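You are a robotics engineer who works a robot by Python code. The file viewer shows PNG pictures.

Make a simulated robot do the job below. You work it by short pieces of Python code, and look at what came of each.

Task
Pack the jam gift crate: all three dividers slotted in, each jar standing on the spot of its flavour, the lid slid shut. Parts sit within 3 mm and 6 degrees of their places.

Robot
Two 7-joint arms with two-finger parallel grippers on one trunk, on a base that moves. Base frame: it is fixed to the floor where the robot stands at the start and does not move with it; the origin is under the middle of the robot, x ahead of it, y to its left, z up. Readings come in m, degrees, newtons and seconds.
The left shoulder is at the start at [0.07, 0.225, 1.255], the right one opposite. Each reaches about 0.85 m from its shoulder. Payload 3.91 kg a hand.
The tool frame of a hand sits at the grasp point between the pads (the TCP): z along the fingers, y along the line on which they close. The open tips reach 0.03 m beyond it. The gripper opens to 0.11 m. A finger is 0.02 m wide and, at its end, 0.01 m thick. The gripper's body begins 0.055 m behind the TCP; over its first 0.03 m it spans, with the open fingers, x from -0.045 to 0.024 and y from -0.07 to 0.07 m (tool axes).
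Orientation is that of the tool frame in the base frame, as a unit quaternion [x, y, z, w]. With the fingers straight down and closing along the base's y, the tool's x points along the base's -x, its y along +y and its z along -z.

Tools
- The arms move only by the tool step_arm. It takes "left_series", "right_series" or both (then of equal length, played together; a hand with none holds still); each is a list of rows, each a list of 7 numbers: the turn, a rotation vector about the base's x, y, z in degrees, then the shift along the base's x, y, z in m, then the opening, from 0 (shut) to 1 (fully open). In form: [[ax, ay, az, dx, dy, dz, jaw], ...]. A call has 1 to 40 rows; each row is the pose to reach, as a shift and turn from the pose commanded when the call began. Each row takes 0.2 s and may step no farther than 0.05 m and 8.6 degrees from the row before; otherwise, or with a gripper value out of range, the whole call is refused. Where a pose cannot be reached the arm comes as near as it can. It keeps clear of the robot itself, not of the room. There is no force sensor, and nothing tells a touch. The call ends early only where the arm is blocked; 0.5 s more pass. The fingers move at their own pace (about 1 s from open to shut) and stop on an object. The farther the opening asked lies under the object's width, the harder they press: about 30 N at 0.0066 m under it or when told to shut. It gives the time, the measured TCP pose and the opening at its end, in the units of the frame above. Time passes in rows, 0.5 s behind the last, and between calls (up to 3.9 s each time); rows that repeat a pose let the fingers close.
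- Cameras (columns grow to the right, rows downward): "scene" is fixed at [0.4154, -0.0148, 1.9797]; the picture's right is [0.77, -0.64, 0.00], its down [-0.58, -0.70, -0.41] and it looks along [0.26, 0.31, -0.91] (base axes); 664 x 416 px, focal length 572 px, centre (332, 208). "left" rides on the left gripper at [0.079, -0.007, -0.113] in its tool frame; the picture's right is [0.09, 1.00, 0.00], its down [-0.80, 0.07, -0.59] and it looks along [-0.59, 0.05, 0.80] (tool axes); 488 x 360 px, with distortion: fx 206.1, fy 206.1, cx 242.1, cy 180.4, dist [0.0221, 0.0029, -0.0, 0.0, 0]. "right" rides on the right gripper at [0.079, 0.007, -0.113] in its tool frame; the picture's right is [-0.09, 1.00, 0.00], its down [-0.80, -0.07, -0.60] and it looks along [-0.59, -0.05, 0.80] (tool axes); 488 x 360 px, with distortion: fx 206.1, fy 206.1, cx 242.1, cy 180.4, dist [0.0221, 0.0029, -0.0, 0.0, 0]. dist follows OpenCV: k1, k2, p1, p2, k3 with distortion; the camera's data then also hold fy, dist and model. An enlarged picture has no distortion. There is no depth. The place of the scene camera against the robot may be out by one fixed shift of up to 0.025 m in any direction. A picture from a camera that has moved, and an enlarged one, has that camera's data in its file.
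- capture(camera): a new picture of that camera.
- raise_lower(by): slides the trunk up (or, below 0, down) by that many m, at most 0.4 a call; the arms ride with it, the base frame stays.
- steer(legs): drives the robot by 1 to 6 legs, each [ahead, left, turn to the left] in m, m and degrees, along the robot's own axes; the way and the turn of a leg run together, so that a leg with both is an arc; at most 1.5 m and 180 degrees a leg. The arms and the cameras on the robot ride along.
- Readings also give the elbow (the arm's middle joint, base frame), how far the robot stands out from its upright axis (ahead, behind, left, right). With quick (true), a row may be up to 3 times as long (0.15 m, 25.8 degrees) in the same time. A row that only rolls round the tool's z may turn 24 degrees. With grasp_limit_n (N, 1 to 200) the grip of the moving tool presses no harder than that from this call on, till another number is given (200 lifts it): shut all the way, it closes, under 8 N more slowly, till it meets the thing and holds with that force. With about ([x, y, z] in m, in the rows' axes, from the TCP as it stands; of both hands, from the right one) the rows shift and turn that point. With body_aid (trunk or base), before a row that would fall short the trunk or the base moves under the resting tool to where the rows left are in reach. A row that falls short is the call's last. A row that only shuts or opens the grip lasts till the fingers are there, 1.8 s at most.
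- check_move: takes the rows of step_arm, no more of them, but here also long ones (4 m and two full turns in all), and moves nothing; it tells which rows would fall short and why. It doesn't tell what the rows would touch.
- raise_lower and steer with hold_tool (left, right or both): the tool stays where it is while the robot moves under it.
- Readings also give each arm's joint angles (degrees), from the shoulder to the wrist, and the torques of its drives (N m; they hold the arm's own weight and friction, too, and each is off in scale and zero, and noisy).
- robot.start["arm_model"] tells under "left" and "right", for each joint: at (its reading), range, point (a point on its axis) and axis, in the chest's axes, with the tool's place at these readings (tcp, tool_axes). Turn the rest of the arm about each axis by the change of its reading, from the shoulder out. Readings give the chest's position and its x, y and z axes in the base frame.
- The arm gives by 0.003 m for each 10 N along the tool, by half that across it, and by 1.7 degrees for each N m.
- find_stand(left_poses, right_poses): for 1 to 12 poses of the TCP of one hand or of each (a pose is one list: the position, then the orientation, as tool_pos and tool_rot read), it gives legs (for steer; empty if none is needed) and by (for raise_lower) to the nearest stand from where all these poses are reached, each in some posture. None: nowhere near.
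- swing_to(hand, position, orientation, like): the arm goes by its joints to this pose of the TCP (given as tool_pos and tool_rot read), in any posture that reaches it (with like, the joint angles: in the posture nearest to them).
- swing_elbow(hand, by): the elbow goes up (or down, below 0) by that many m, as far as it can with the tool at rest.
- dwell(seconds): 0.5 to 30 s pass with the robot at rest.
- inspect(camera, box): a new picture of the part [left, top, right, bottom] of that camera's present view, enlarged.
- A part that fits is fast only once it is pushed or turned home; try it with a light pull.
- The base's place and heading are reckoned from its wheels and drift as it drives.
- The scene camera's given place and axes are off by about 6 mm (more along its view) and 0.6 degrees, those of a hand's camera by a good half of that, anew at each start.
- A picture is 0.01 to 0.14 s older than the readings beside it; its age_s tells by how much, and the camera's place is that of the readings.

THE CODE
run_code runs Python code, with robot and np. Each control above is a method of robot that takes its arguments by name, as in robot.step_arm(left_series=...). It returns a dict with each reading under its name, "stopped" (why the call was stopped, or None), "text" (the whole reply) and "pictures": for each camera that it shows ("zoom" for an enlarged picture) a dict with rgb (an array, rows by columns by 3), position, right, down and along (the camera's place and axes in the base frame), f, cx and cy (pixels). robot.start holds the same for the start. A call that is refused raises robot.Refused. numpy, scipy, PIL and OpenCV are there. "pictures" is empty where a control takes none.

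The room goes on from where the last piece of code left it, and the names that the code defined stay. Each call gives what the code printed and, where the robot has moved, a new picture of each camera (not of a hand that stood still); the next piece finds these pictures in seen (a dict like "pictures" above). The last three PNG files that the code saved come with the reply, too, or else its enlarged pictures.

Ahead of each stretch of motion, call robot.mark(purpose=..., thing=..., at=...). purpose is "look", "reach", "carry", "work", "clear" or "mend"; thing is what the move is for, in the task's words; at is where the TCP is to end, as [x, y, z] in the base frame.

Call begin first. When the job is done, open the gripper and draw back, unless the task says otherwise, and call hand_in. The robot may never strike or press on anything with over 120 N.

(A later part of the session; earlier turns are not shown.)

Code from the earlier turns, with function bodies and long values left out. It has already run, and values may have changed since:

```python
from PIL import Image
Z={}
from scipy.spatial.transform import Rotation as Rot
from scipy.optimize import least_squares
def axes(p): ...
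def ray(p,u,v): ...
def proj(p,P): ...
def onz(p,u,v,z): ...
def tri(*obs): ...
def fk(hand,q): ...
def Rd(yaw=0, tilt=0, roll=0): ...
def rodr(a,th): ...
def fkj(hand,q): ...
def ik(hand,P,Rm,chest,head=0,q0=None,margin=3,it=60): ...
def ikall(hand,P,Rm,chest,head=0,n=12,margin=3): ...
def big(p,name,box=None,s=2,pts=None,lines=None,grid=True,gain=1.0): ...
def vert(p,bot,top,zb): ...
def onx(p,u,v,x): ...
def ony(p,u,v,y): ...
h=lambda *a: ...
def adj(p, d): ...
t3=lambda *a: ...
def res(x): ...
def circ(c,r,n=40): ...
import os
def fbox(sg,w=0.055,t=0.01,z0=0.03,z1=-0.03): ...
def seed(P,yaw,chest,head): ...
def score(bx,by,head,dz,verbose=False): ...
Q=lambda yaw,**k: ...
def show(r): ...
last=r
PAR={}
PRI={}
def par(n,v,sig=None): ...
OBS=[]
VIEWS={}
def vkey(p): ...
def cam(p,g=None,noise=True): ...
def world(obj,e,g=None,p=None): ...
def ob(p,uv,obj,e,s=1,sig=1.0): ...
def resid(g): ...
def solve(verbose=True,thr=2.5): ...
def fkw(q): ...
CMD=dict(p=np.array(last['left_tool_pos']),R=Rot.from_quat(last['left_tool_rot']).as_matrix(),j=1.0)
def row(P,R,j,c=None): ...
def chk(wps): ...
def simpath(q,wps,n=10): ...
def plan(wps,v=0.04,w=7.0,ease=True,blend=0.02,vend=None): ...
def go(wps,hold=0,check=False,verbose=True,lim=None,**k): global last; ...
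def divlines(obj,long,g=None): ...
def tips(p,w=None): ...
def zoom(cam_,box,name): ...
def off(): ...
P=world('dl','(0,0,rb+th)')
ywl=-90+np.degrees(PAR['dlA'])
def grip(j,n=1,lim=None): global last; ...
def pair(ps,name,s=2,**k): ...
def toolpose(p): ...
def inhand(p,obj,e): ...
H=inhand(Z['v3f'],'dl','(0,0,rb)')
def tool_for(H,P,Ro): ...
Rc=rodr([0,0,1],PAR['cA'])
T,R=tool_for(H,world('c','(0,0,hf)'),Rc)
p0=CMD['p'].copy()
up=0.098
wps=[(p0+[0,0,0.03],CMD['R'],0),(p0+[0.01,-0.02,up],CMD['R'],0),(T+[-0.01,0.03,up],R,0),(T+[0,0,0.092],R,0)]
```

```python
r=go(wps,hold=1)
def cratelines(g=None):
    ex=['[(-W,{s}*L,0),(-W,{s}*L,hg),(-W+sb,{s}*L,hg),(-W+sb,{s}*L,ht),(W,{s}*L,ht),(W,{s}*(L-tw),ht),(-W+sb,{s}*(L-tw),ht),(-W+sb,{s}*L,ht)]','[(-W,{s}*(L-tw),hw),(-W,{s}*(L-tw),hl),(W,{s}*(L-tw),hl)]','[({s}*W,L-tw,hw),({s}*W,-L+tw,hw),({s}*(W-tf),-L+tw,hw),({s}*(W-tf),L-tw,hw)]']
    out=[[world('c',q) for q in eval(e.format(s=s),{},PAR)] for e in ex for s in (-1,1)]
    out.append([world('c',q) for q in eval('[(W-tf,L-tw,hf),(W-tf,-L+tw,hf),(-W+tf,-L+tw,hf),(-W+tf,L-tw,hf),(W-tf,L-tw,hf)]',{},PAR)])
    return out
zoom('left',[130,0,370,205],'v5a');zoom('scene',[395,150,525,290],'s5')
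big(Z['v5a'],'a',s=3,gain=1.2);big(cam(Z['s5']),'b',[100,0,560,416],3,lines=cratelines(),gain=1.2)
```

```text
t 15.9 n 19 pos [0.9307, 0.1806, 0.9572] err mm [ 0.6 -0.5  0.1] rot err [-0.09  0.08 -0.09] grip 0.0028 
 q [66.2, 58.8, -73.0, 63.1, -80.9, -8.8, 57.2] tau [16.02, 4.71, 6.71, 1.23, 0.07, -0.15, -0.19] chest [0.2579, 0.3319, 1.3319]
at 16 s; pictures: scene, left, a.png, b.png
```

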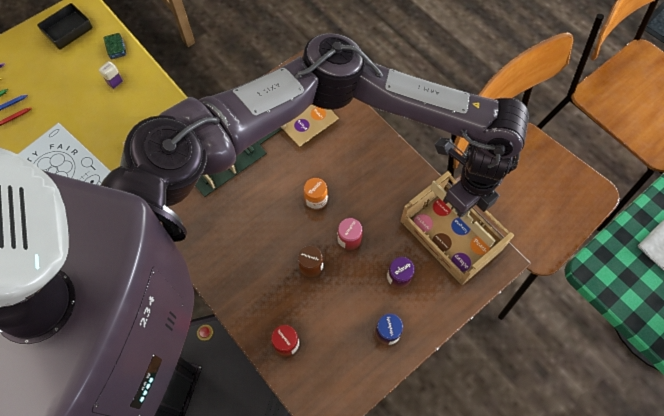

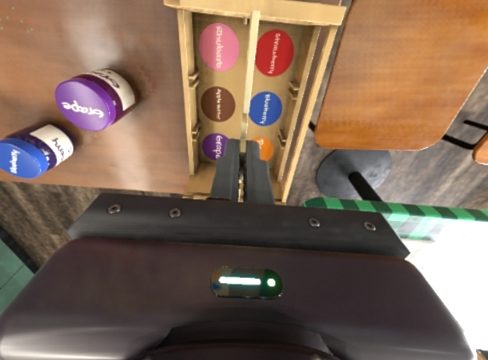

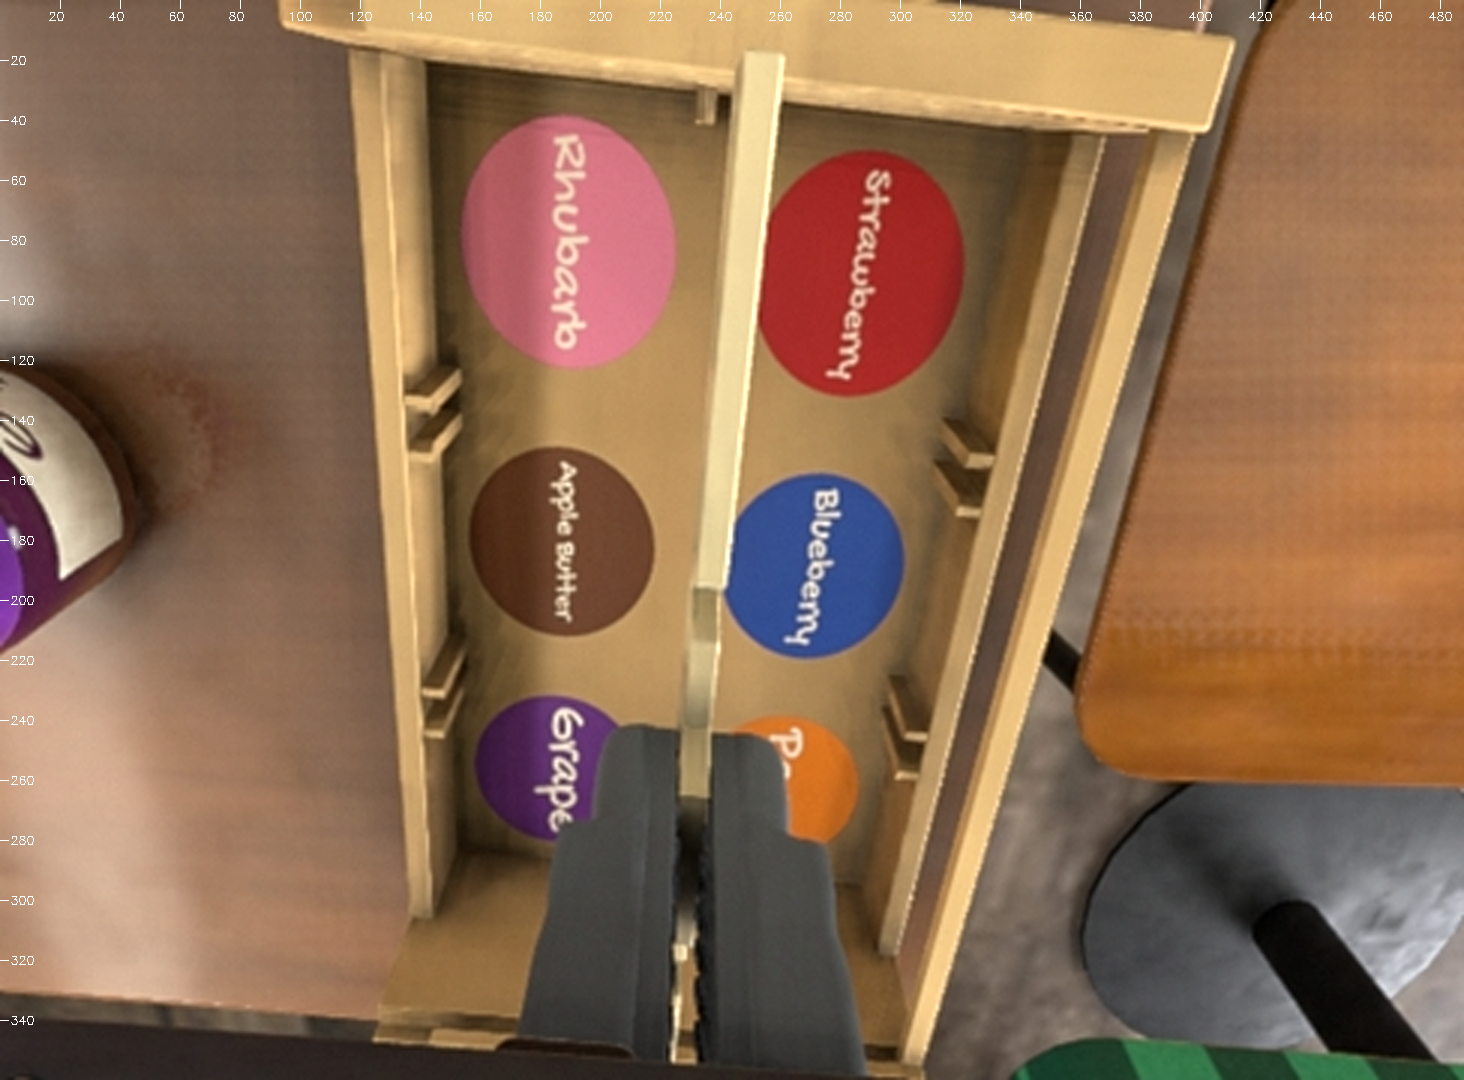

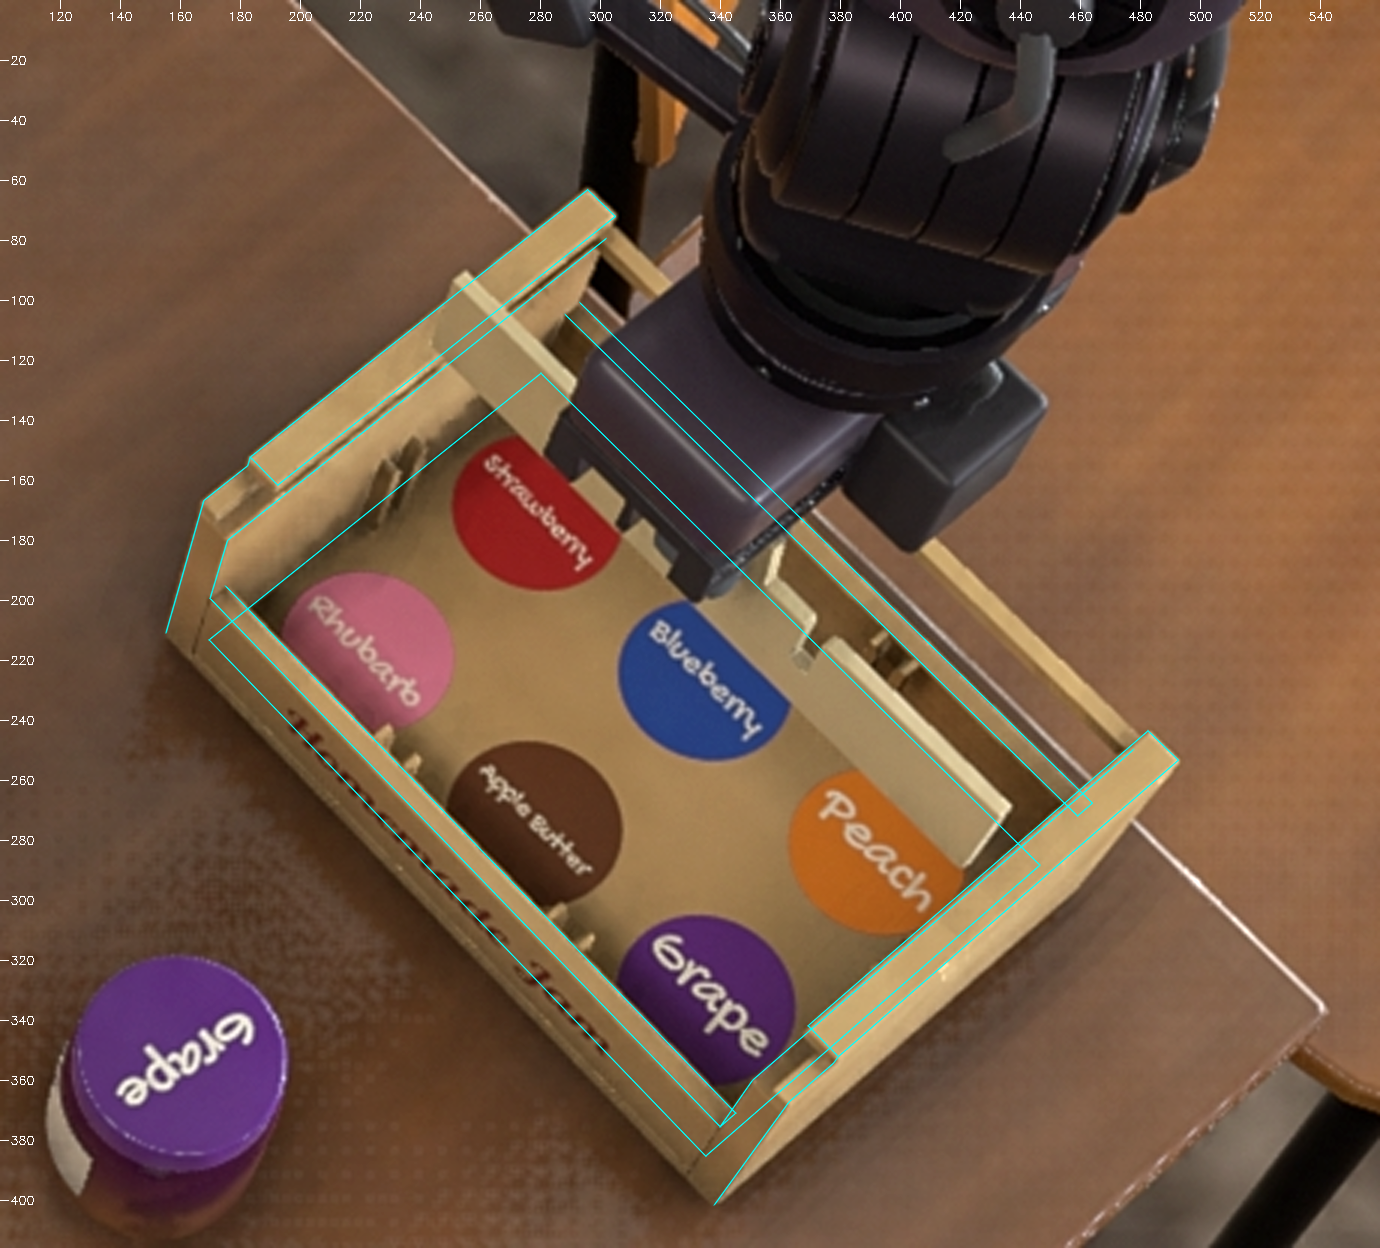

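```python
from scipy.ndimage import map_coordinates,gaussian_filter
def fitcircle(p,c0,r0,search=0.004,verbose=True,arc=None):
    """find a horizontal circle near c0 (3D) by colour edges; returns centre pixel, radius, rms"""
    if isinstance(p,str):p=Z[p]
    c=cam(p);im=gaussian_filter(p['rgb'].astype(float),(0.7,0.7,0));c0=np.array(c0,float);r=r0;H_,W_=im.shape[:2]
    for it in range(3):
        pts=[];sr=search if it==0 else 0.0015
        for a in (np.linspace(0,2*np.pi,90,endpoint=False) if arc is None else np.radians(np.linspace(*arc,60))):
            rr=np.linspace(r-sr,r+sr,61);P=np.c_[c0[0]+rr*np.cos(a),c0[1]+rr*np.sin(a),np.full(61,c0[2])];uv=proj(c,P)-0.5
            if uv.min()<1 or uv[:,0].max()>W_-2 or uv[:,1].max()>H_-2: continue
            v=np.array([map_coordinates(im[...,k],[uv[:,1],uv[:,0]],order=1) for k in range(3)]).T
            g=np.linalg.norm(np.gradient(v,axis=0),axis=1);g=gaussian_filter(g,1.5);i=g.argmax()
            if 1<i<59: pts.append(P[i,:2])
        pts=np.array(pts)
        s=least_squares(lambda x:np.r_[np.linalg.norm(pts-x[:2],axis=1)-x[2]]/0.00025,[c0[0],c0[1],r],loss='cauchy')
        c0[:2]=s.x[:2];r=s.x[2];inl=np.abs(s.fun)<1.5
    if verbose:print('circle',c0.round(4),'r',round(r*1000,2),'inl',inl.sum(),'/',len(pts))
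    return proj(c,c0)[0],c0,r
SP=dict(straw='(pit/2,pit,hf)',blue='(pit/2,0,hf)',peach='(pit/2,-pit,hf)',rhub='(-pit/2,pit,hf)',apple='(-pit/2,0,hf)',grape='(-pit/2,-pit,hf)')
for n in ('rhub','apple','straw','blue'):
    uv,c_,r_=fitcircle('v5a',world('c',SP[n]),0.0217);ob('v5a',uv,'c',SP[n],1,0.4)
for n in ('rhub','apple','straw','blue','peach','grape'):
    uv,c_,r_=fitcircle('crate',world('c',SP[n]),0.0217);ob('crate',uv,'c',SP[n],1,0.4)
zoom('left',[150,0,260,70],'v5n');zoom('left',[255,0,365,70],'v5n2');zoom('left',[170,130,320,210],'v5f');zoom('scene',[470,215,520,260],'s5b');zoom('scene',[415,160,470,205],'s5c')
pair([Z['v5n'],Z['v5n2']],'a');big(Z['v5f'],'b',s=3,gain=1.2);pair([Z['s5c'],Z['s5b']],'c',s=2,box=[130,0,560,416])
```

```text
circle [0.8981 0.2393 0.8035] r 22.0 inl 90 / 90
circle [0.8988 0.1788 0.8035] r 22.1 inl 89 / 90
circle [0.9585 0.24   0.8035] r 22.02 inl 75 / 84
circle [0.9593 0.1796 0.8035] r 22.02 inl 78 / 85
circle [0.8993 0.2378 0.8035] r 21.74 inl 64 / 83
circle [0.9    0.1777 0.8035] r 21.92 inl 67 / 81
circle [0.9593 0.2386 0.8035] r 21.81 inl 89 / 90
circle [0.96   0.1785 0.8035] r 21.86 inl 90 / 90
circle [0.9605 0.1187 0.8035] r 21.76 inl 81 / 88
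circle [0.9006 0.1178 0.8035] r 21.85 inl 64 / 80
at 16 s; pictures: a.png, b.png, c.png
```

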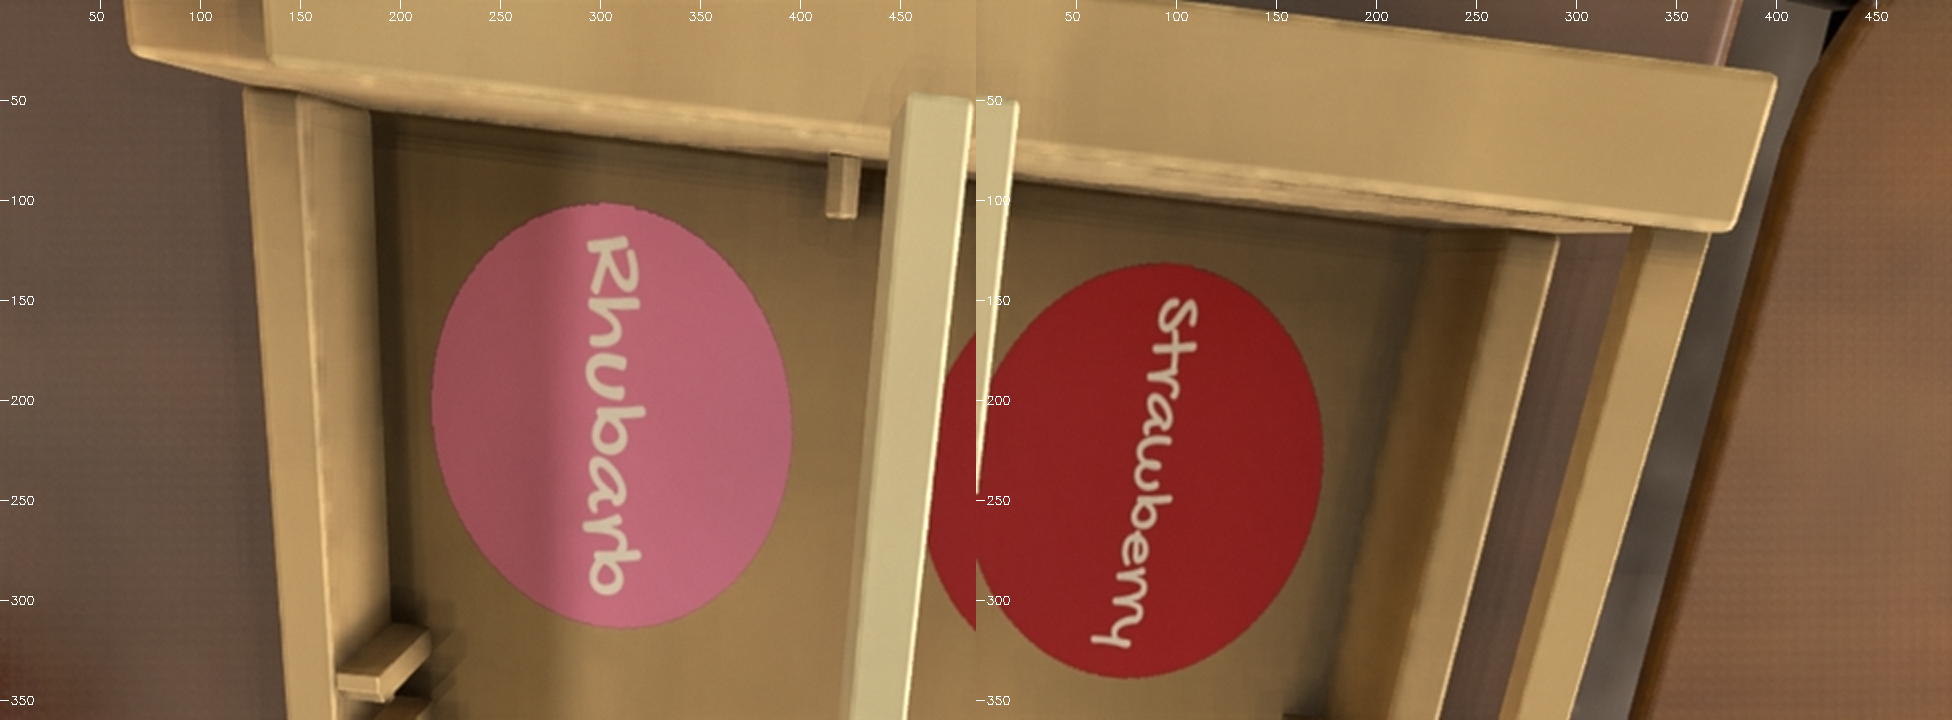

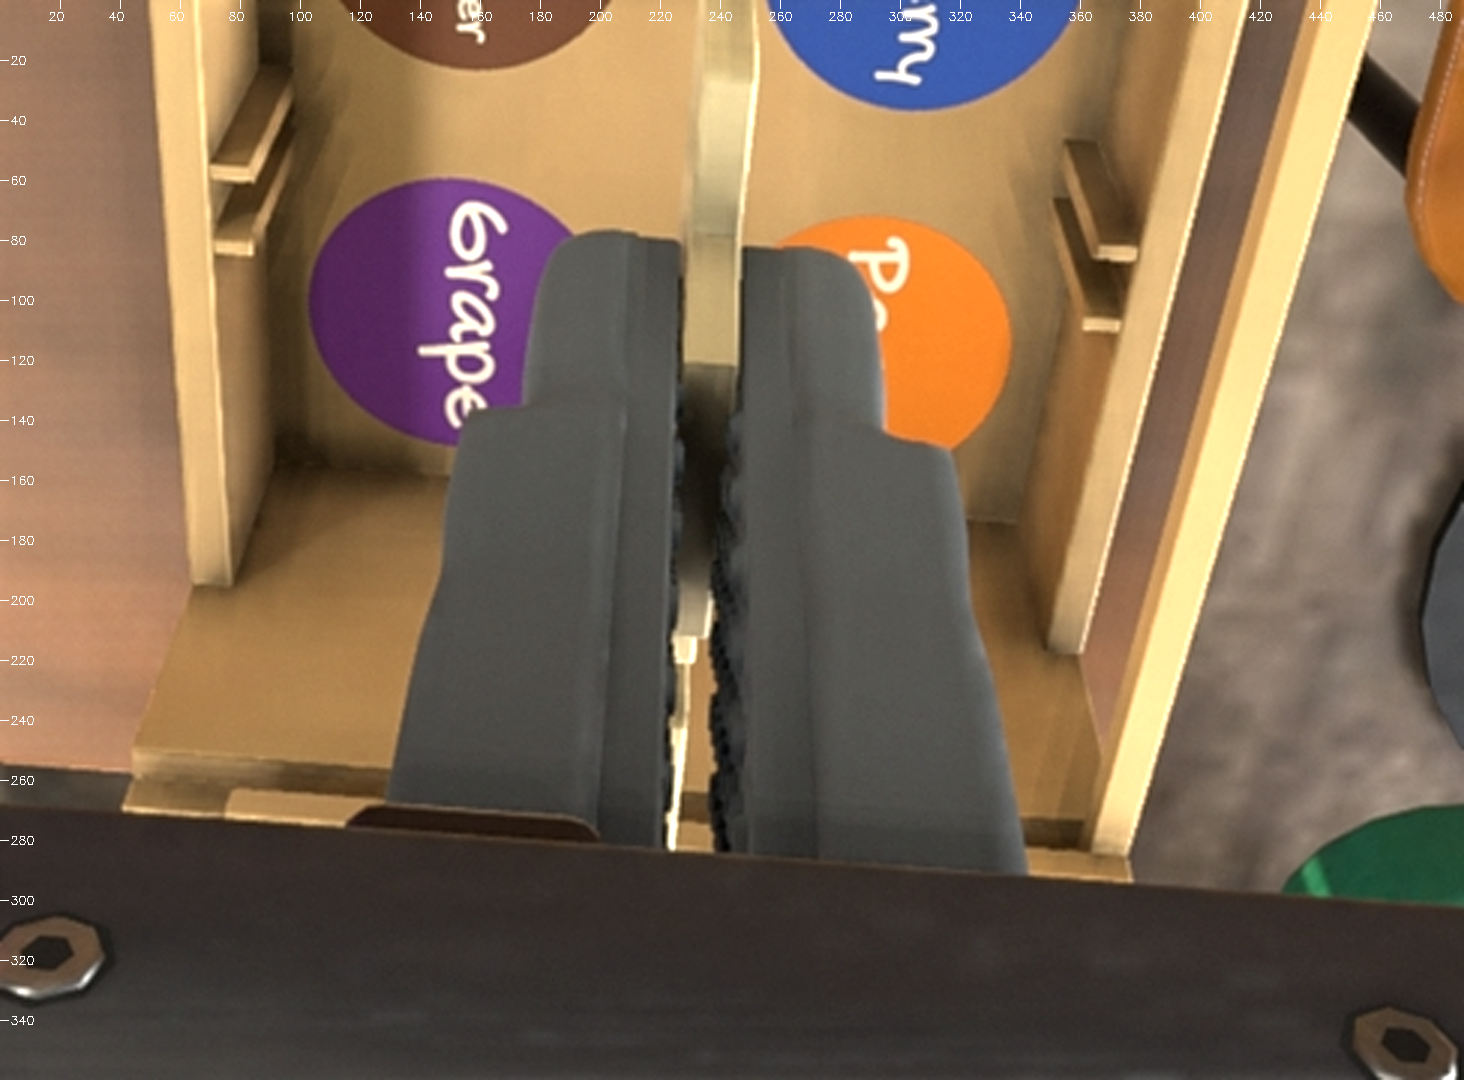

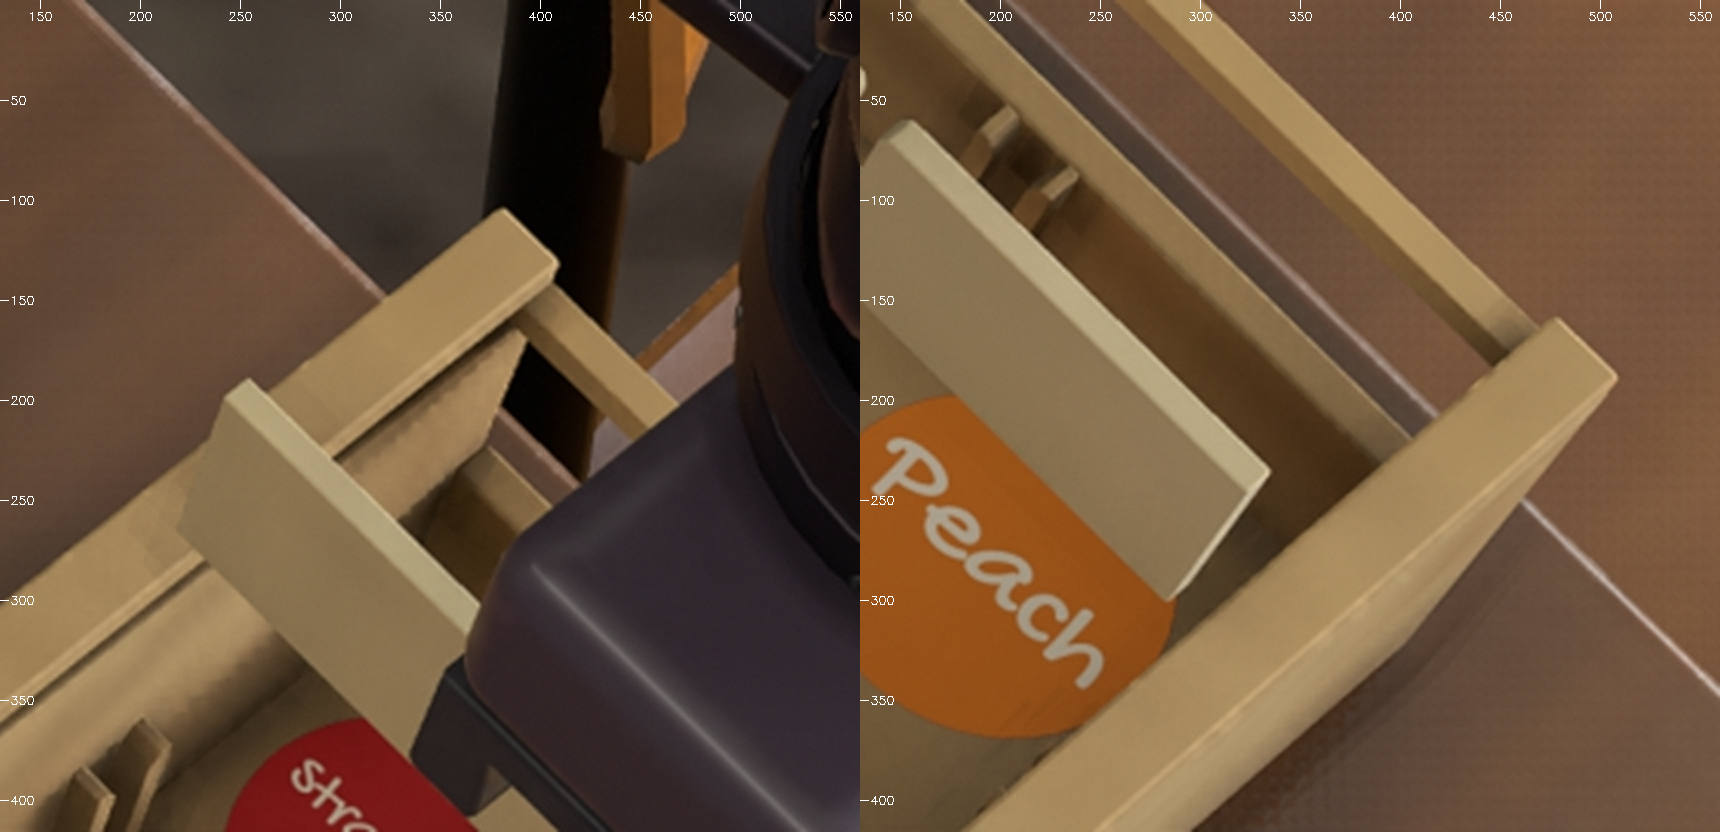

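```python
for uv,e in [((131,53),'(-W,L-tw,hl)'),((271,62),'(-W+sb,L-tw,ht)'),((243,87),'(-W,L-tw,hw)'),((299,92),'(-W+tf,L-tw,hw)')]: ob('v5n',uv,'c',e,2,1.3)
for uv,e in [((1779,74),'(W,L,ht)'),((1735,232),'(W,L-tw,ht)'),((1560,236),'(W,L-tw,hw)')]: ob('v5n2',(uv[0]-976,uv[1]),'c',e,2,1.3)
for uv,e in [((191,584),'(-W,-L+tw,hw)'),((233,587),'(-W+tf,-L+tw,hw)'),((1046,652),'(W-tf,-L+tw,hw)'),((1084,655),'(W,-L+tw,hw)'),((132,747),'(-W,-L+tw,hl)'),((229,789),'(-W+sb,-L+tw,ht)'),((1130,858),'(W,-L+tw,ht)')]: ob('v5f',uv,'c',e,3,0.9)
par('ro',0.006,0.003);par('ri',0.004,0.003);par('rp',0.005,0.003);par('rh',0.039,0.004)
for uv,e in [((251,167),'(-W+tf+rp,-pit/2+ro,rh)'),((251,183),'(-W+tf+rp,-pit/2+ri,rh)'),((253,243),'(-W+tf+rp,-pit/2-ri,rh)'),((253,257),'(-W+tf+rp,-pit/2-ro,rh)'),((1100,246),'(W-tf-rp,-pit/2+ro,rh)'),((1098,260),'(W-tf-rp,-pit/2+ri,rh)'),((1085,317),'(W-tf-rp,-pit/2-ri,rh)'),((1083,331),'(W-tf-rp,-pit/2-ro,rh)')]: ob('v5f',uv,'c',e,3,0.9)
for uv,e in [((826,218),'(-ro,L-tw-rp,rh)'),((381,676),'(-W+tf+rp,pit/2+ro,rh)')]: ob('v5n',uv,'c',e,2,1.5)
solve()
H=inhand(Z['v3f'],'dl','(0,0,rb)')
def rel(p,H):
    t,R=toolpose(p);Rc=rodr([0,0,1],PAR['cA']);o=Rc.T@(t+R@H[0]-world('c','(0,0,0)'));Ro=Rc.T@R@H[1];return o,Ro
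o,Ro=rel(Z['v5a'],H);print('divider in crate mm',o*1000,Rot.from_matrix(Ro).as_rotvec(degrees=True))
def heldpts(p,H,es):
    t,R=toolpose(p);return [t+R@(H[0]+H[1]@np.array(eval(e,{},PAR))) for e in es]
for pn,e,uv in [('s5c','(-dt,Ll,dh)',(226+260,399)),('s5c','(dt,Ll,dh)',(249+260,378)),('s5b','(dt,-Ll,dh)',(1271-860+260,471)),('s5b','(-dt,-Ll,dh)',(1249-860+260,491)),('s5b','(-dt,-Ll,0)',(1167-860+260,601)),('v5n','(-dt,Ll,dh)',(908,92))]:
    P=heldpts(Z['v5a'],H,[e])[0];print(pn,e,((onz(cam(Z[pn]),uv[0]/2,uv[1]/2,P[2])-P)*1000).round(2))
for k,v in VIEWS.items(): print(v,np.array([PAR[v+str(i)] for i in range(6)])*1000)
```

```text
rms 0.86 [(1, 'c', '(-W,-L,hg)', [1.6, -2.5]), (40, 'c', '(W,L-tw,hl)', [1.3, 2.7]), (137, 'd2', '(dt,-nw,rb+nd)', [0.6, 3.4]), (139, 'l', '(-lW,-lL,lz)', [-2.6, -0.2]), (141, 'l', '(h0,hy,lz+hz)', [-2.7, 1.1]), (209, 'c', '(-W+sb,-L+tw,ht)', [-0.4, 8.0]), (210, 'c', '(W,-L+tw,ht)', [1.7, 7.5])]
W=63.4(0.1) L=97.1(0.2) tw=9.7(0.1) hw=38.8(0.5) hl=74.3(0.6) hg=80.6(0.5) ht=85.3(0.5) gd=5.1(0.2) sb=14.2(0.1) hf=5.3(0.5) tf=5.4(0.2) pit=59.6(0.1) z0=800.7(1.0) cX=929.2(0.5) cY=179.9(0.5) cA=13.4(1.3) m0=-1.3(0.3) m3=5.5(1.2) s0=9.7(2.3) s3=1.9(1.4) m1=0.6(0.3) m4=5.4(1.1) s1=1.4(1.8) s4=-6.3(1.7) m2=-2.5(0.6) m5=-4.4(1.3) s2=3.4(1.5) s5=7.5(1.2) fw=9.7(0.1) fz=30.0(0.3) fo=0.1(0.2) jh=63.9(0.9) strawX=500.8(0.8) strawY=219.1(0.9) blueX=674.5(0.8) blueY=106.3(0.8) peachX=749.2(0.9) peachY=435.8(1.0) rhubX=746.5(0.9) rhubY=313.8(1.0) appleX=642.0(0.9) appleY=318.1(1.0) grapeX=772.7(0.6) grapeY=179.9(0.6) Ll=86.7(0.1) Ls=56.7(0.1) dt=1.9(0.0) rb=4.0(0.8) dh=33.5(0.2) th=49.5(0.2) tb=11.9(0.1) nw=3.4(0.1) nd=17.3(0.4) dlX=704.3(0.3) dlY=664.3(0.3) dlA=14.7(1.5) d1X=644.7(0.3) d1Y=663.5(0.4) d1A=15.6(1.9) d2X=584.9(0.4) d2Y=662.7(0.4) d2A=14.2(1.9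) lX=861.3(0.4) lY=657.0(0.4) lA=16.9(1.9) lW=60.6(0.2) lL=91.5(0.2) lz=17.0(0.9) lt=3.6(0.9) h0=-60.0(0.3) h1=-51.5(0.3) hy=29.3(0.2) hz=13.4(0.5) fb=0.4(0.2) ro=5.9(0.1) ri=4.0(0.2) rp=5.3(0.2) rh=39.3(0.6)
divider in crate mm [ 1.1127 -2.646  95.128 ] [-0.0913  0.0788 -0.1445]
s5c (-dt,Ll,dh) [0.63 4.39 0.  ]
s5c (dt,Ll,dh) [0.55 4.65 0.  ]
s5b (dt,-Ll,dh) [1.17 4.88 0.  ]
s5b (-dt,-Ll,dh) [1.58 4.8  0.  ]
s5b (-dt,-Ll,0) [1.43 4.93 0.  ]
v5n (-dt,Ll,dh) [-0.47  3.88  0.  ]
v0_ [-0.1551  0.2711  0.09    0.9955  0.7883  0.8434]
v1_ [-0.026  -0.5799 -0.1784 -0.4455 -0.1483 -0.1792]
v2_ [ 0.1558  0.5834  0.2188 -0.0953  0.1123  0.5061]
v3_ [ 0.0674 -0.2446 -0.095  -0.279   0.0701 -0.5161]
at 16 s; pictures: none, as the robot has not moved
```

```python
for n in ('v1c','v2a','v3a','v3n','v3f','v4n','v5a','v5n','v5f'):
    p=Z[n];R=Rot.from_quat(p['tq']).as_matrix();M=axes(p)
    print(n,p['position'],p['tp'],(R.T@(p['position']-p['tp'])*1000).round(2),(M@R)[2].round(4),(M@R)[0].round(4),p['f'],p['cx'],p['cy'],p['age_s'])
for n,uv in (('v3n',(255,46)),('v4n',(257,45.5)),('v5n',(454,46))):
    p=Z[n];print(n,(uv[0]-p['cx'])/p['f'],(uv[1]-p['cy'])/p['f'])
print(H)
```

```text
v1c [0.7102 0.3297 1.3147] [0.7606 0.2698 1.2025] [  78.21   -6.58 -112.06] [-0.5929  0.0518  0.8036] [ 0.0858  0.9963 -0.0009] 708.3 148.5 292.1 0.019
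v2a [0.6966 0.7504 1.0312] [0.7054 0.6712 0.9187] [  78.84   -7.52 -112.85] [-0.5916  0.0525  0.8045] [0.0889 0.996  0.0004] 395.1 257.4 312.3 0.047
v3a [0.6968 0.7442 0.9761] [0.7044 0.6667 0.8658] [  76.98   -6.82 -110.72] [-0.5902  0.0534  0.8055] [ 0.0881  0.9961 -0.0015] 367.2 247.6 315.7 0.041
v3n [0.6968 0.7442 0.9761] [0.7044 0.6667 0.8658] [  76.98   -6.82 -110.72] [-0.5902  0.0534  0.8055] [ 0.0881  0.9961 -0.0015] 1013.0 205.4 872.4 0.041
v3f [0.6968 0.7442 0.9761] [0.7044 0.6667 0.8658] [  76.98   -6.82 -110.72] [-0.5902  0.0534  0.8055] [ 0.0881  0.9961 -0.0015] 915.4 231.1 225.7 0.041
v4n [0.6971 0.744  0.9758] [0.7045 0.6666 0.8655] [  77.03   -6.78 -110.6 ] [-0.5909  0.0535  0.805 ] [ 0.0881  0.9961 -0.0015] 1013.0 205.4 872.4 0.037
v5a [0.9229 0.2619 1.0697] [0.9307 0.1806 0.9572] [  80.59   -7.36 -113.04] [-0.5893  0.0542  0.8061] [ 0.0899  0.9959 -0.0012] 367.2 230.2 315.7 0.021
v5n [0.9229 0.2619 1.0697] [0.9307 0.1806 0.9572] [  80.59   -7.36 -113.04] [-0.5893  0.0542  0.8061] [ 0.0899  0.9959 -0.0012] 924.1 408.3 799.6 0.021
v5f [0.9229 0.2619 1.0697] [0.9307 0.1806 0.9572] [  80.59   -7.36 -113.04] [-0.5893  0.0542  0.8061] [ 0.0899  0.9959 -0.0012] 672.6 234.5 213.5 0.021
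v3n 0.0489634748272458 -0.8157946692991115
v4n 0.050937808489634744 -0.8162882527147087
v5n 0.04945352234606643 -0.8154961584244129
(array([-0.0026, -0.0001,  0.0614]), array([[ 0.0001,  1.    , -0.0057],
       [ 1.    , -0.0001, -0.003 ],
       [-0.003 , -0.0057, -1.    ]]))
at 16 s; pictures: none, as the robot has not moved
```

```python
MP=np.array([0.079,-0.007,-0.1126])
MR=Rot.from_matrix(np.array([axes(Z[n])@Rot.from_quat(Z[n]['tq']).as_matrix() for n in ('v1c','v2a','v3a','v5a')])).mean().as_matrix();print(MR)
def camtool(p):
    R=axes(p).T@MR;return np.array(p['position'])-R@MP,R
def fixp(p):
    t,R=camtool(p);p['tp']=t;p['tq']=Rot.from_matrix(R).as_quat()
for n,p in Z.items():
    if p.get('cam')=='left': fixp(p)
Z['s2'].update(tp=Z['v2a']['tp'],tq=Z['v2a']['tq'])
def zoom(cam_,box,name):
    r=robot.inspect(camera=cam_,box=[int(round(b)) for b in box]);p=dict(r['pictures']['zoom']);p['cam']=cam_;p['gw']=last['left_grip_width'];p['cmd']=dict(CMD)
    if cam_=='left': fixp(p)
    Z[name]=p;return p
OBS[:]=[o for i,o in enumerate(OBS) if i not in (209,210)]
solve()
H=inhand(Z['v3f'],'dl','(0,0,rb)');print(H[0])
o,Ro=rel(Z['v5a'],H);print('divider in crate mm',o*1000,Rot.from_matrix(Ro).as_rotvec(degrees=True))
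for pn,e,uv in [('s5c','(-dt,Ll,dh)',(226+260,399)),('s5c','(dt,Ll,dh)',(249+260,378)),('s5b','(dt,-Ll,dh)',(1271-860+260,471)),('s5b','(-dt,-Ll,dh)',(1249-860+260,491)),('s5b','(-dt,-Ll,0)',(1167-860+260,601)),('v5n','(-dt,Ll,dh)',(908,92))]:
    P=heldpts(Z['v5a'],H,[e])[0];print(pn,e,((onz(cam(Z[pn]),uv[0]/2,uv[1]/2,P[2])-P)*1000).round(2))
for k,v in VIEWS.items(): print(v,np.array([PAR[v+str(i)] for i in range(6)])*1000)
t,R=toolpose(Z['v5a']);print((t-CMD['p'])*1000,Rot.from_matrix(R@CMD['R'].T).as_rotvec(degrees=True))
```

```text
[[ 0.0882  0.9961 -0.0008]
 [-0.8018  0.0705 -0.5934]
 [-0.591   0.053   0.8049]]
rms 0.69 [(1, 'c', '(-W,-L,hg)', [1.5, -2.6]), (53, 'c', '(-W+sb,-L+tw,ht)', [-1.2, 2.8]), (137, 'd2', '(dt,-nw,rb+nd)', [0.6, 3.4]), (139, 'l', '(-lW,-lL,lz)', [-2.6, -0.2]), (141, 'l', '(h0,hy,lz+hz)', [-2.7, 1.1])]
W=63.3(0.1) L=97.1(0.2) tw=9.6(0.1) hw=38.7(0.5) hl=74.3(0.6) hg=80.8(0.5) ht=85.6(0.5) gd=5.1(0.2) sb=14.2(0.2) hf=5.3(0.5) tf=5.4(0.2) pit=59.6(0.1) z0=801.1(1.0) cX=929.3(0.5) cY=179.2(0.5) cA=13.5(1.3) m0=-2.1(0.3) m3=5.6(1.2) s0=10.9(2.3) s3=1.5(1.4) m1=0.8(0.3) m4=5.5(1.2) s1=1.1(1.8) s4=-5.6(1.7) m2=-2.7(0.6) m5=-4.0(1.3) s2=4.2(1.6) s5=7.8(1.2) fw=9.8(0.1) fz=30.0(0.3) fo=0.3(0.2) jh=63.9(0.9) strawX=501.0(0.8) strawY=218.5(0.9) blueX=674.8(0.8) blueY=105.6(0.8) peachX=749.3(0.9) peachY=435.1(1.0) rhubX=746.7(0.9) rhubY=313.1(1.0) appleX=642.2(0.9) appleY=317.4(1.0) grapeX=773.0(0.6) grapeY=179.3(0.6) Ll=86.7(0.1) Ls=56.7(0.1) dt=1.9(0.0) rb=3.9(0.8) dh=33.5(0.2) th=49.5(0.2) tb=11.9(0.1) nw=3.4(0.1) nd=17.3(0.4) dlX=704.4(0.3) dlY=663.6(0.3) dlA=14.4(1.5) d1X=644.8(0.3) d1Y=662.8(0.4) d1A=15.4(1.9) d2X=585.0(0.4) d2Y=662.0(0.4) d2A=14.1(1.9) lX=861.3(0.4) lY=656.3(0.4) lA=17.0(1.9) lW=60.5(0.2) lL=91.5(0.2) lz=16.9(0.9) lt=3.5(0.9) h0=-60.0(0.3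) h1=-51.5(0.3) hy=29.3(0.2) hz=13.4(0.5) fb=0.6(0.2) ro=5.9(0.1) ri=4.0(0.2) rp=5.3(0.2) rh=39.0(0.6)
[-0.0016 -0.0002  0.0591]
divider in crate mm [ 0.6814  1.1655 97.1043] [-0.018   0.1027 -0.0517]
s5c (-dt,Ll,dh) [0.32 0.12 0.  ]
s5c (dt,Ll,dh) [0.23 0.38 0.  ]
s5b (dt,-Ll,dh) [0.73 0.96 0.  ]
s5b (-dt,-Ll,dh) [1.15 0.88 0.  ]
s5b (-dt,-Ll,0) [1.01 0.96 0.  ]
v5n (-dt,Ll,dh) [ 0.12 -0.01  0.  ]
v0_ [-0.2338  0.2191  0.1171  0.7216  1.0678  0.7949]
v1_ [-0.1123 -0.5184 -0.1561 -0.4137 -0.0186 -0.1239]
v2_ [ 0.0574  0.658   0.2516 -0.0677  0.215   0.5135]
v3_ [ 0.0144 -0.1731 -0.168   0.0322  0.1779 -0.3611]
[0.3078 1.1731 0.1987] [ 0.0303  0.0776 -0.0077]
at 16 s; pictures: none, as the robot has not moved
```

```python
Rc=rodr([0,0,1],PAR['cA'])
def corr(o,Ro,H,target,Rtarget=np.eye(3),p=None):
    """new command so that held part goes from (o,Ro) in crate frame to target"""
    Rc=rodr([0,0,1],PAR['cA']);dR=Rc@Rtarget@Ro.T@Rc.T;R=dR@CMD['R']
    return CMD['p']+Rc@(np.array(target)-o)+CMD['R']@H[0]-R@H[0],R
T,R=corr(o+[0.0002,0.0003,0],Ro,H,[0,0,0.0885]);print(T-CMD['p'])
r=go([(T,R,0)],v=0.01,hold=1)
def autocrate(name,spots,sig=0.4):
    for n in spots:
        uv,c_,r_=fitcircle(name,world('c',SP[n]),0.0218,search=0.003);ob(name,uv,'c',SP[n],1,sig)
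zoom('left',[130,0,370,205],'v6a');zoom('left',[215,0,295,55],'v6n');zoom('scene',[470,215,520,260],'s6b');zoom('scene',[415,160,470,205],'s6c')
autocrate('v6a',('rhub','apple','straw','blue'));solve(False)
o,Ro=rel(Z['v6a'],H);print('divider in crate mm',o*1000,Rot.from_matrix(Ro).as_rotvec(degrees=True))
def heldlines(p,H,long):
    t,R=toolpose(p);g=PAR;L=g['Ll'] if long else g['Ls'];d=g['dh']
    return [[t+R@(H[0]+H[1]@np.array([sx*g['dt'],y,z])) for y,z in [(-L,0),(-L,d),(L,d),(L,0),(-L,0)]] for sx in (-1,1)]
big(Z['v6n'],'a',s=2);pair([cam(Z['s6c']),cam(Z['s6b'])],'c',s=2,box=[130,0,560,416],lines=heldlines(Z['v6a'],H,1))
```

```text
[-0.001  -0.0015 -0.0086]
t 16.9 n 2 pos [0.9301, 0.181, 0.9486] err mm [0.9 1.4 0.1] rot err [-0.11  0.18  0.02] grip 0.0028 
 q [65.4, 58.5, -73.1, 62.6, -79.8, -8.8, 57.0] tau [15.31, 5.27, 6.79, 1.0, -0.08, -0.03, -0.17] chest [0.2578, 0.332, 1.3319]
circle [0.8987 0.2368 0.8064] r 21.73 inl 90 / 90
circle [0.8994 0.1771 0.8064] r 21.83 inl 90 / 90
circle [0.9584 0.2375 0.8064] r 21.73 inl 84 / 89
circle [0.9591 0.1778 0.8064] r 21.74 inl 83 / 90
divider in crate mm [-0.0063  0.6697 88.7989] [-0.0792  0.0847 -0.0201]
at 17 s; pictures: scene, left, a.png, c.png
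```

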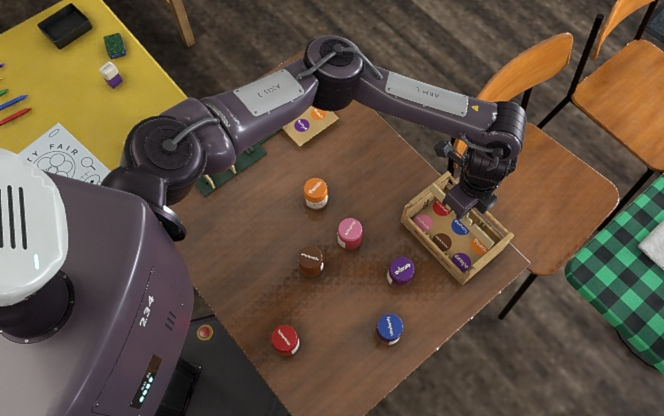

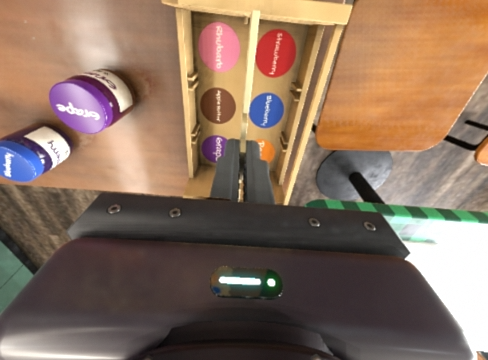

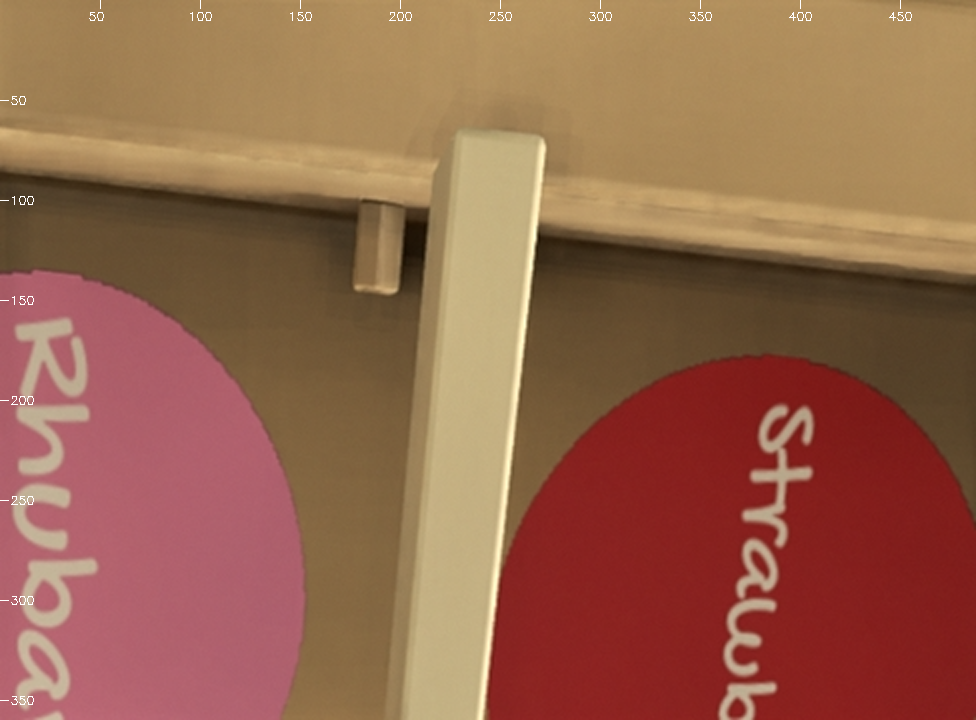

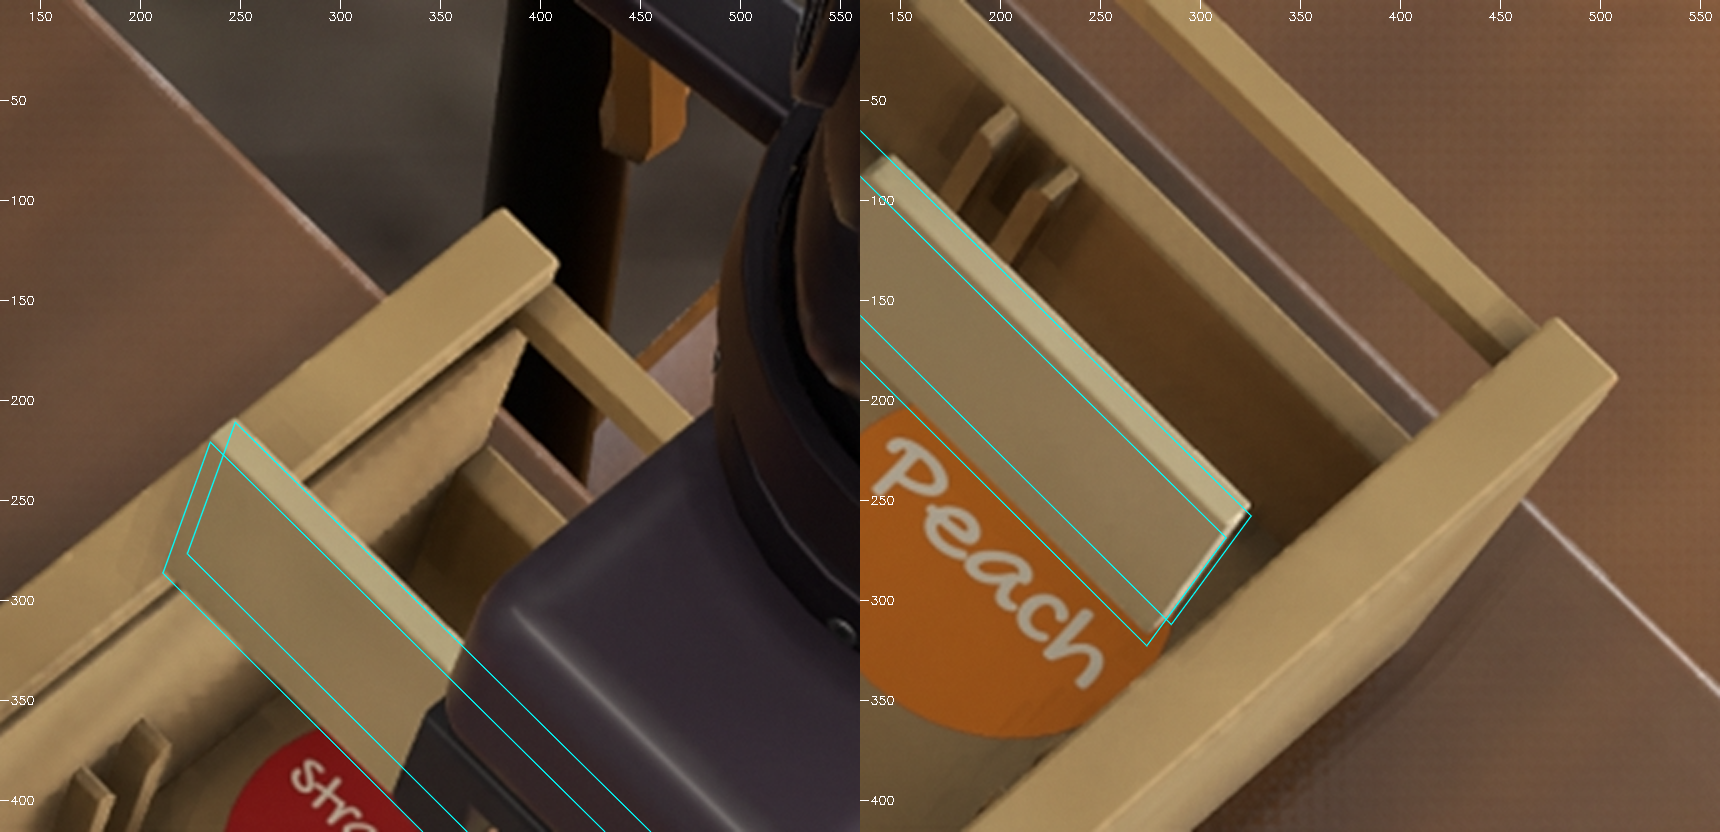

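```python
def vkey(p):
    k=tuple(np.round(np.r_[p['position'],p['along']],4))
    if k not in VIEWS:
        VIEWS[k]='v%d_'%len(VIEWS)
        for i in range(3): par(VIEWS[k]+str(i),0,0.001);par(VIEWS[k]+str(i+3),0,0.0015)
    return VIEWS[k]
for v in VIEWS.values():
    for i in range(3): PRI[v+str(i)]=(0,0.001);PRI[v+str(i+3)]=(0,0.0015)
zoom('left',[150,0,260,70],'v6m');zoom('left',[255,0,365,70],'v6m2');zoom('left',[170,130,320,210],'v6f')
solve()
H=inhand(Z['v3f'],'dl','(0,0,rb)');print(H[0])
for n in ('v5a','v6a'):
    o,Ro=rel(Z[n],H);print('divider in crate mm',o*1000,Rot.from_matrix(Ro).as_rotvec(degrees=True))
for k,v in VIEWS.items(): print(v,np.array([PAR[v+str(i)] for i in range(6)])*1000)
big(cam(Z['v6n']),'a',[130,30,330,180],6,lines=cratelines()+heldlines(Z['v6a'],H,1));big(Z['v6n'],'b',[130,30,330,180],6);big(cam(Z['v6f']),'c',s=3,lines=cratelines())
```

```text
rms 0.67 [(1, 'c', '(-W,-L,hg)', [1.5, -2.5]), (53, 'c', '(-W+sb,-L+tw,ht)', [-1.2, 2.7]), (137, 'd2', '(dt,-nw,rb+nd)', [0.6, 3.4]), (139, 'l', '(-lW,-lL,lz)', [-2.6, -0.2]), (141, 'l', '(h0,hy,lz+hz)', [-2.7, 1.1])]
W=63.5(0.2) L=97.3(0.2) tw=9.7(0.1) hw=38.7(0.5) hl=74.4(0.6) hg=80.9(0.6) ht=85.7(0.5) gd=5.1(0.2) sb=14.2(0.2) hf=5.3(0.5) tf=5.4(0.2) pit=59.8(0.1) z0=800.2(1.2) cX=929.2(0.7) cY=178.3(0.8) cA=12.0(1.6) m0=-2.2(0.4) m3=5.6(1.3) s0=9.1(2.5) s3=1.6(1.4) m1=0.9(0.3) m4=5.4(1.3) s1=0.4(2.0) s4=-5.8(1.8) m2=-2.6(0.6) m5=-2.9(1.6) s2=5.9(2.0) s5=6.3(1.6) fw=9.8(0.1) fz=30.0(0.3) fo=0.3(0.2) jh=64.0(0.9) strawX=499.9(1.0) strawY=218.2(1.0) blueX=674.0(0.9) blueY=104.9(1.0) peachX=749.1(1.0) peachY=435.0(1.1) rhubX=746.3(1.0) rhubY=312.8(1.0) appleX=641.6(1.0) appleY=317.2(1.0) grapeX=772.4(0.7) grapeY=178.6(0.8) Ll=86.9(0.2) Ls=56.8(0.1) dt=2.0(0.0) rb=4.5(1.1) dh=33.6(0.2) th=49.6(0.2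) tb=11.9(0.1) nw=3.4(0.1) nd=17.4(0.4) dlX=704.3(0.5) dlY=663.8(0.5) dlA=13.2(1.8) d1X=644.5(0.5) d1Y=663.1(0.5) d1A=14.2(2.1) d2X=584.7(0.5) d2Y=662.3(0.6) d2A=12.9(2.2) lX=861.5(0.6) lY=656.2(0.6) lA=15.5(2.1) lW=60.7(0.2) lL=91.7(0.2) lz=17.5(1.1) lt=3.5(0.9) h0=-60.1(0.3) h1=-51.6(0.3) hy=29.3(0.2) hz=13.5(0.5) fb=0.6(0.2) ro=5.9(0.1) ri=4.0(0.2) rp=5.3(0.2) rh=39.0(0.6)
[-0.0018 -0.0002  0.0596]
divider in crate mm [ 0.6818  1.2178 97.3148] [ 0.0106  0.1103 -0.0571]
divider in crate mm [-0.0341  0.8707 89.0419] [-0.1014  0.0906 -0.0394]
v0_ [-0.8863  0.2328  0.6615  0.3176  1.1589  0.6575]
v1_ [-0.2417 -0.2635  0.0821  0.1324 -0.0954 -0.2024]
v2_ [-0.0608  1.1059  0.3602 -0.5622  0.2023  0.6174]
v3_ [-0.0956 -0.8594 -0.3964  0.0371  0.3042 -0.6527]
v4_ [-0.0956  0.8176 -0.4312  0.5516  0.0931  0.254 ]
at 17 s; pictures: a.png, b.png, c.png
```

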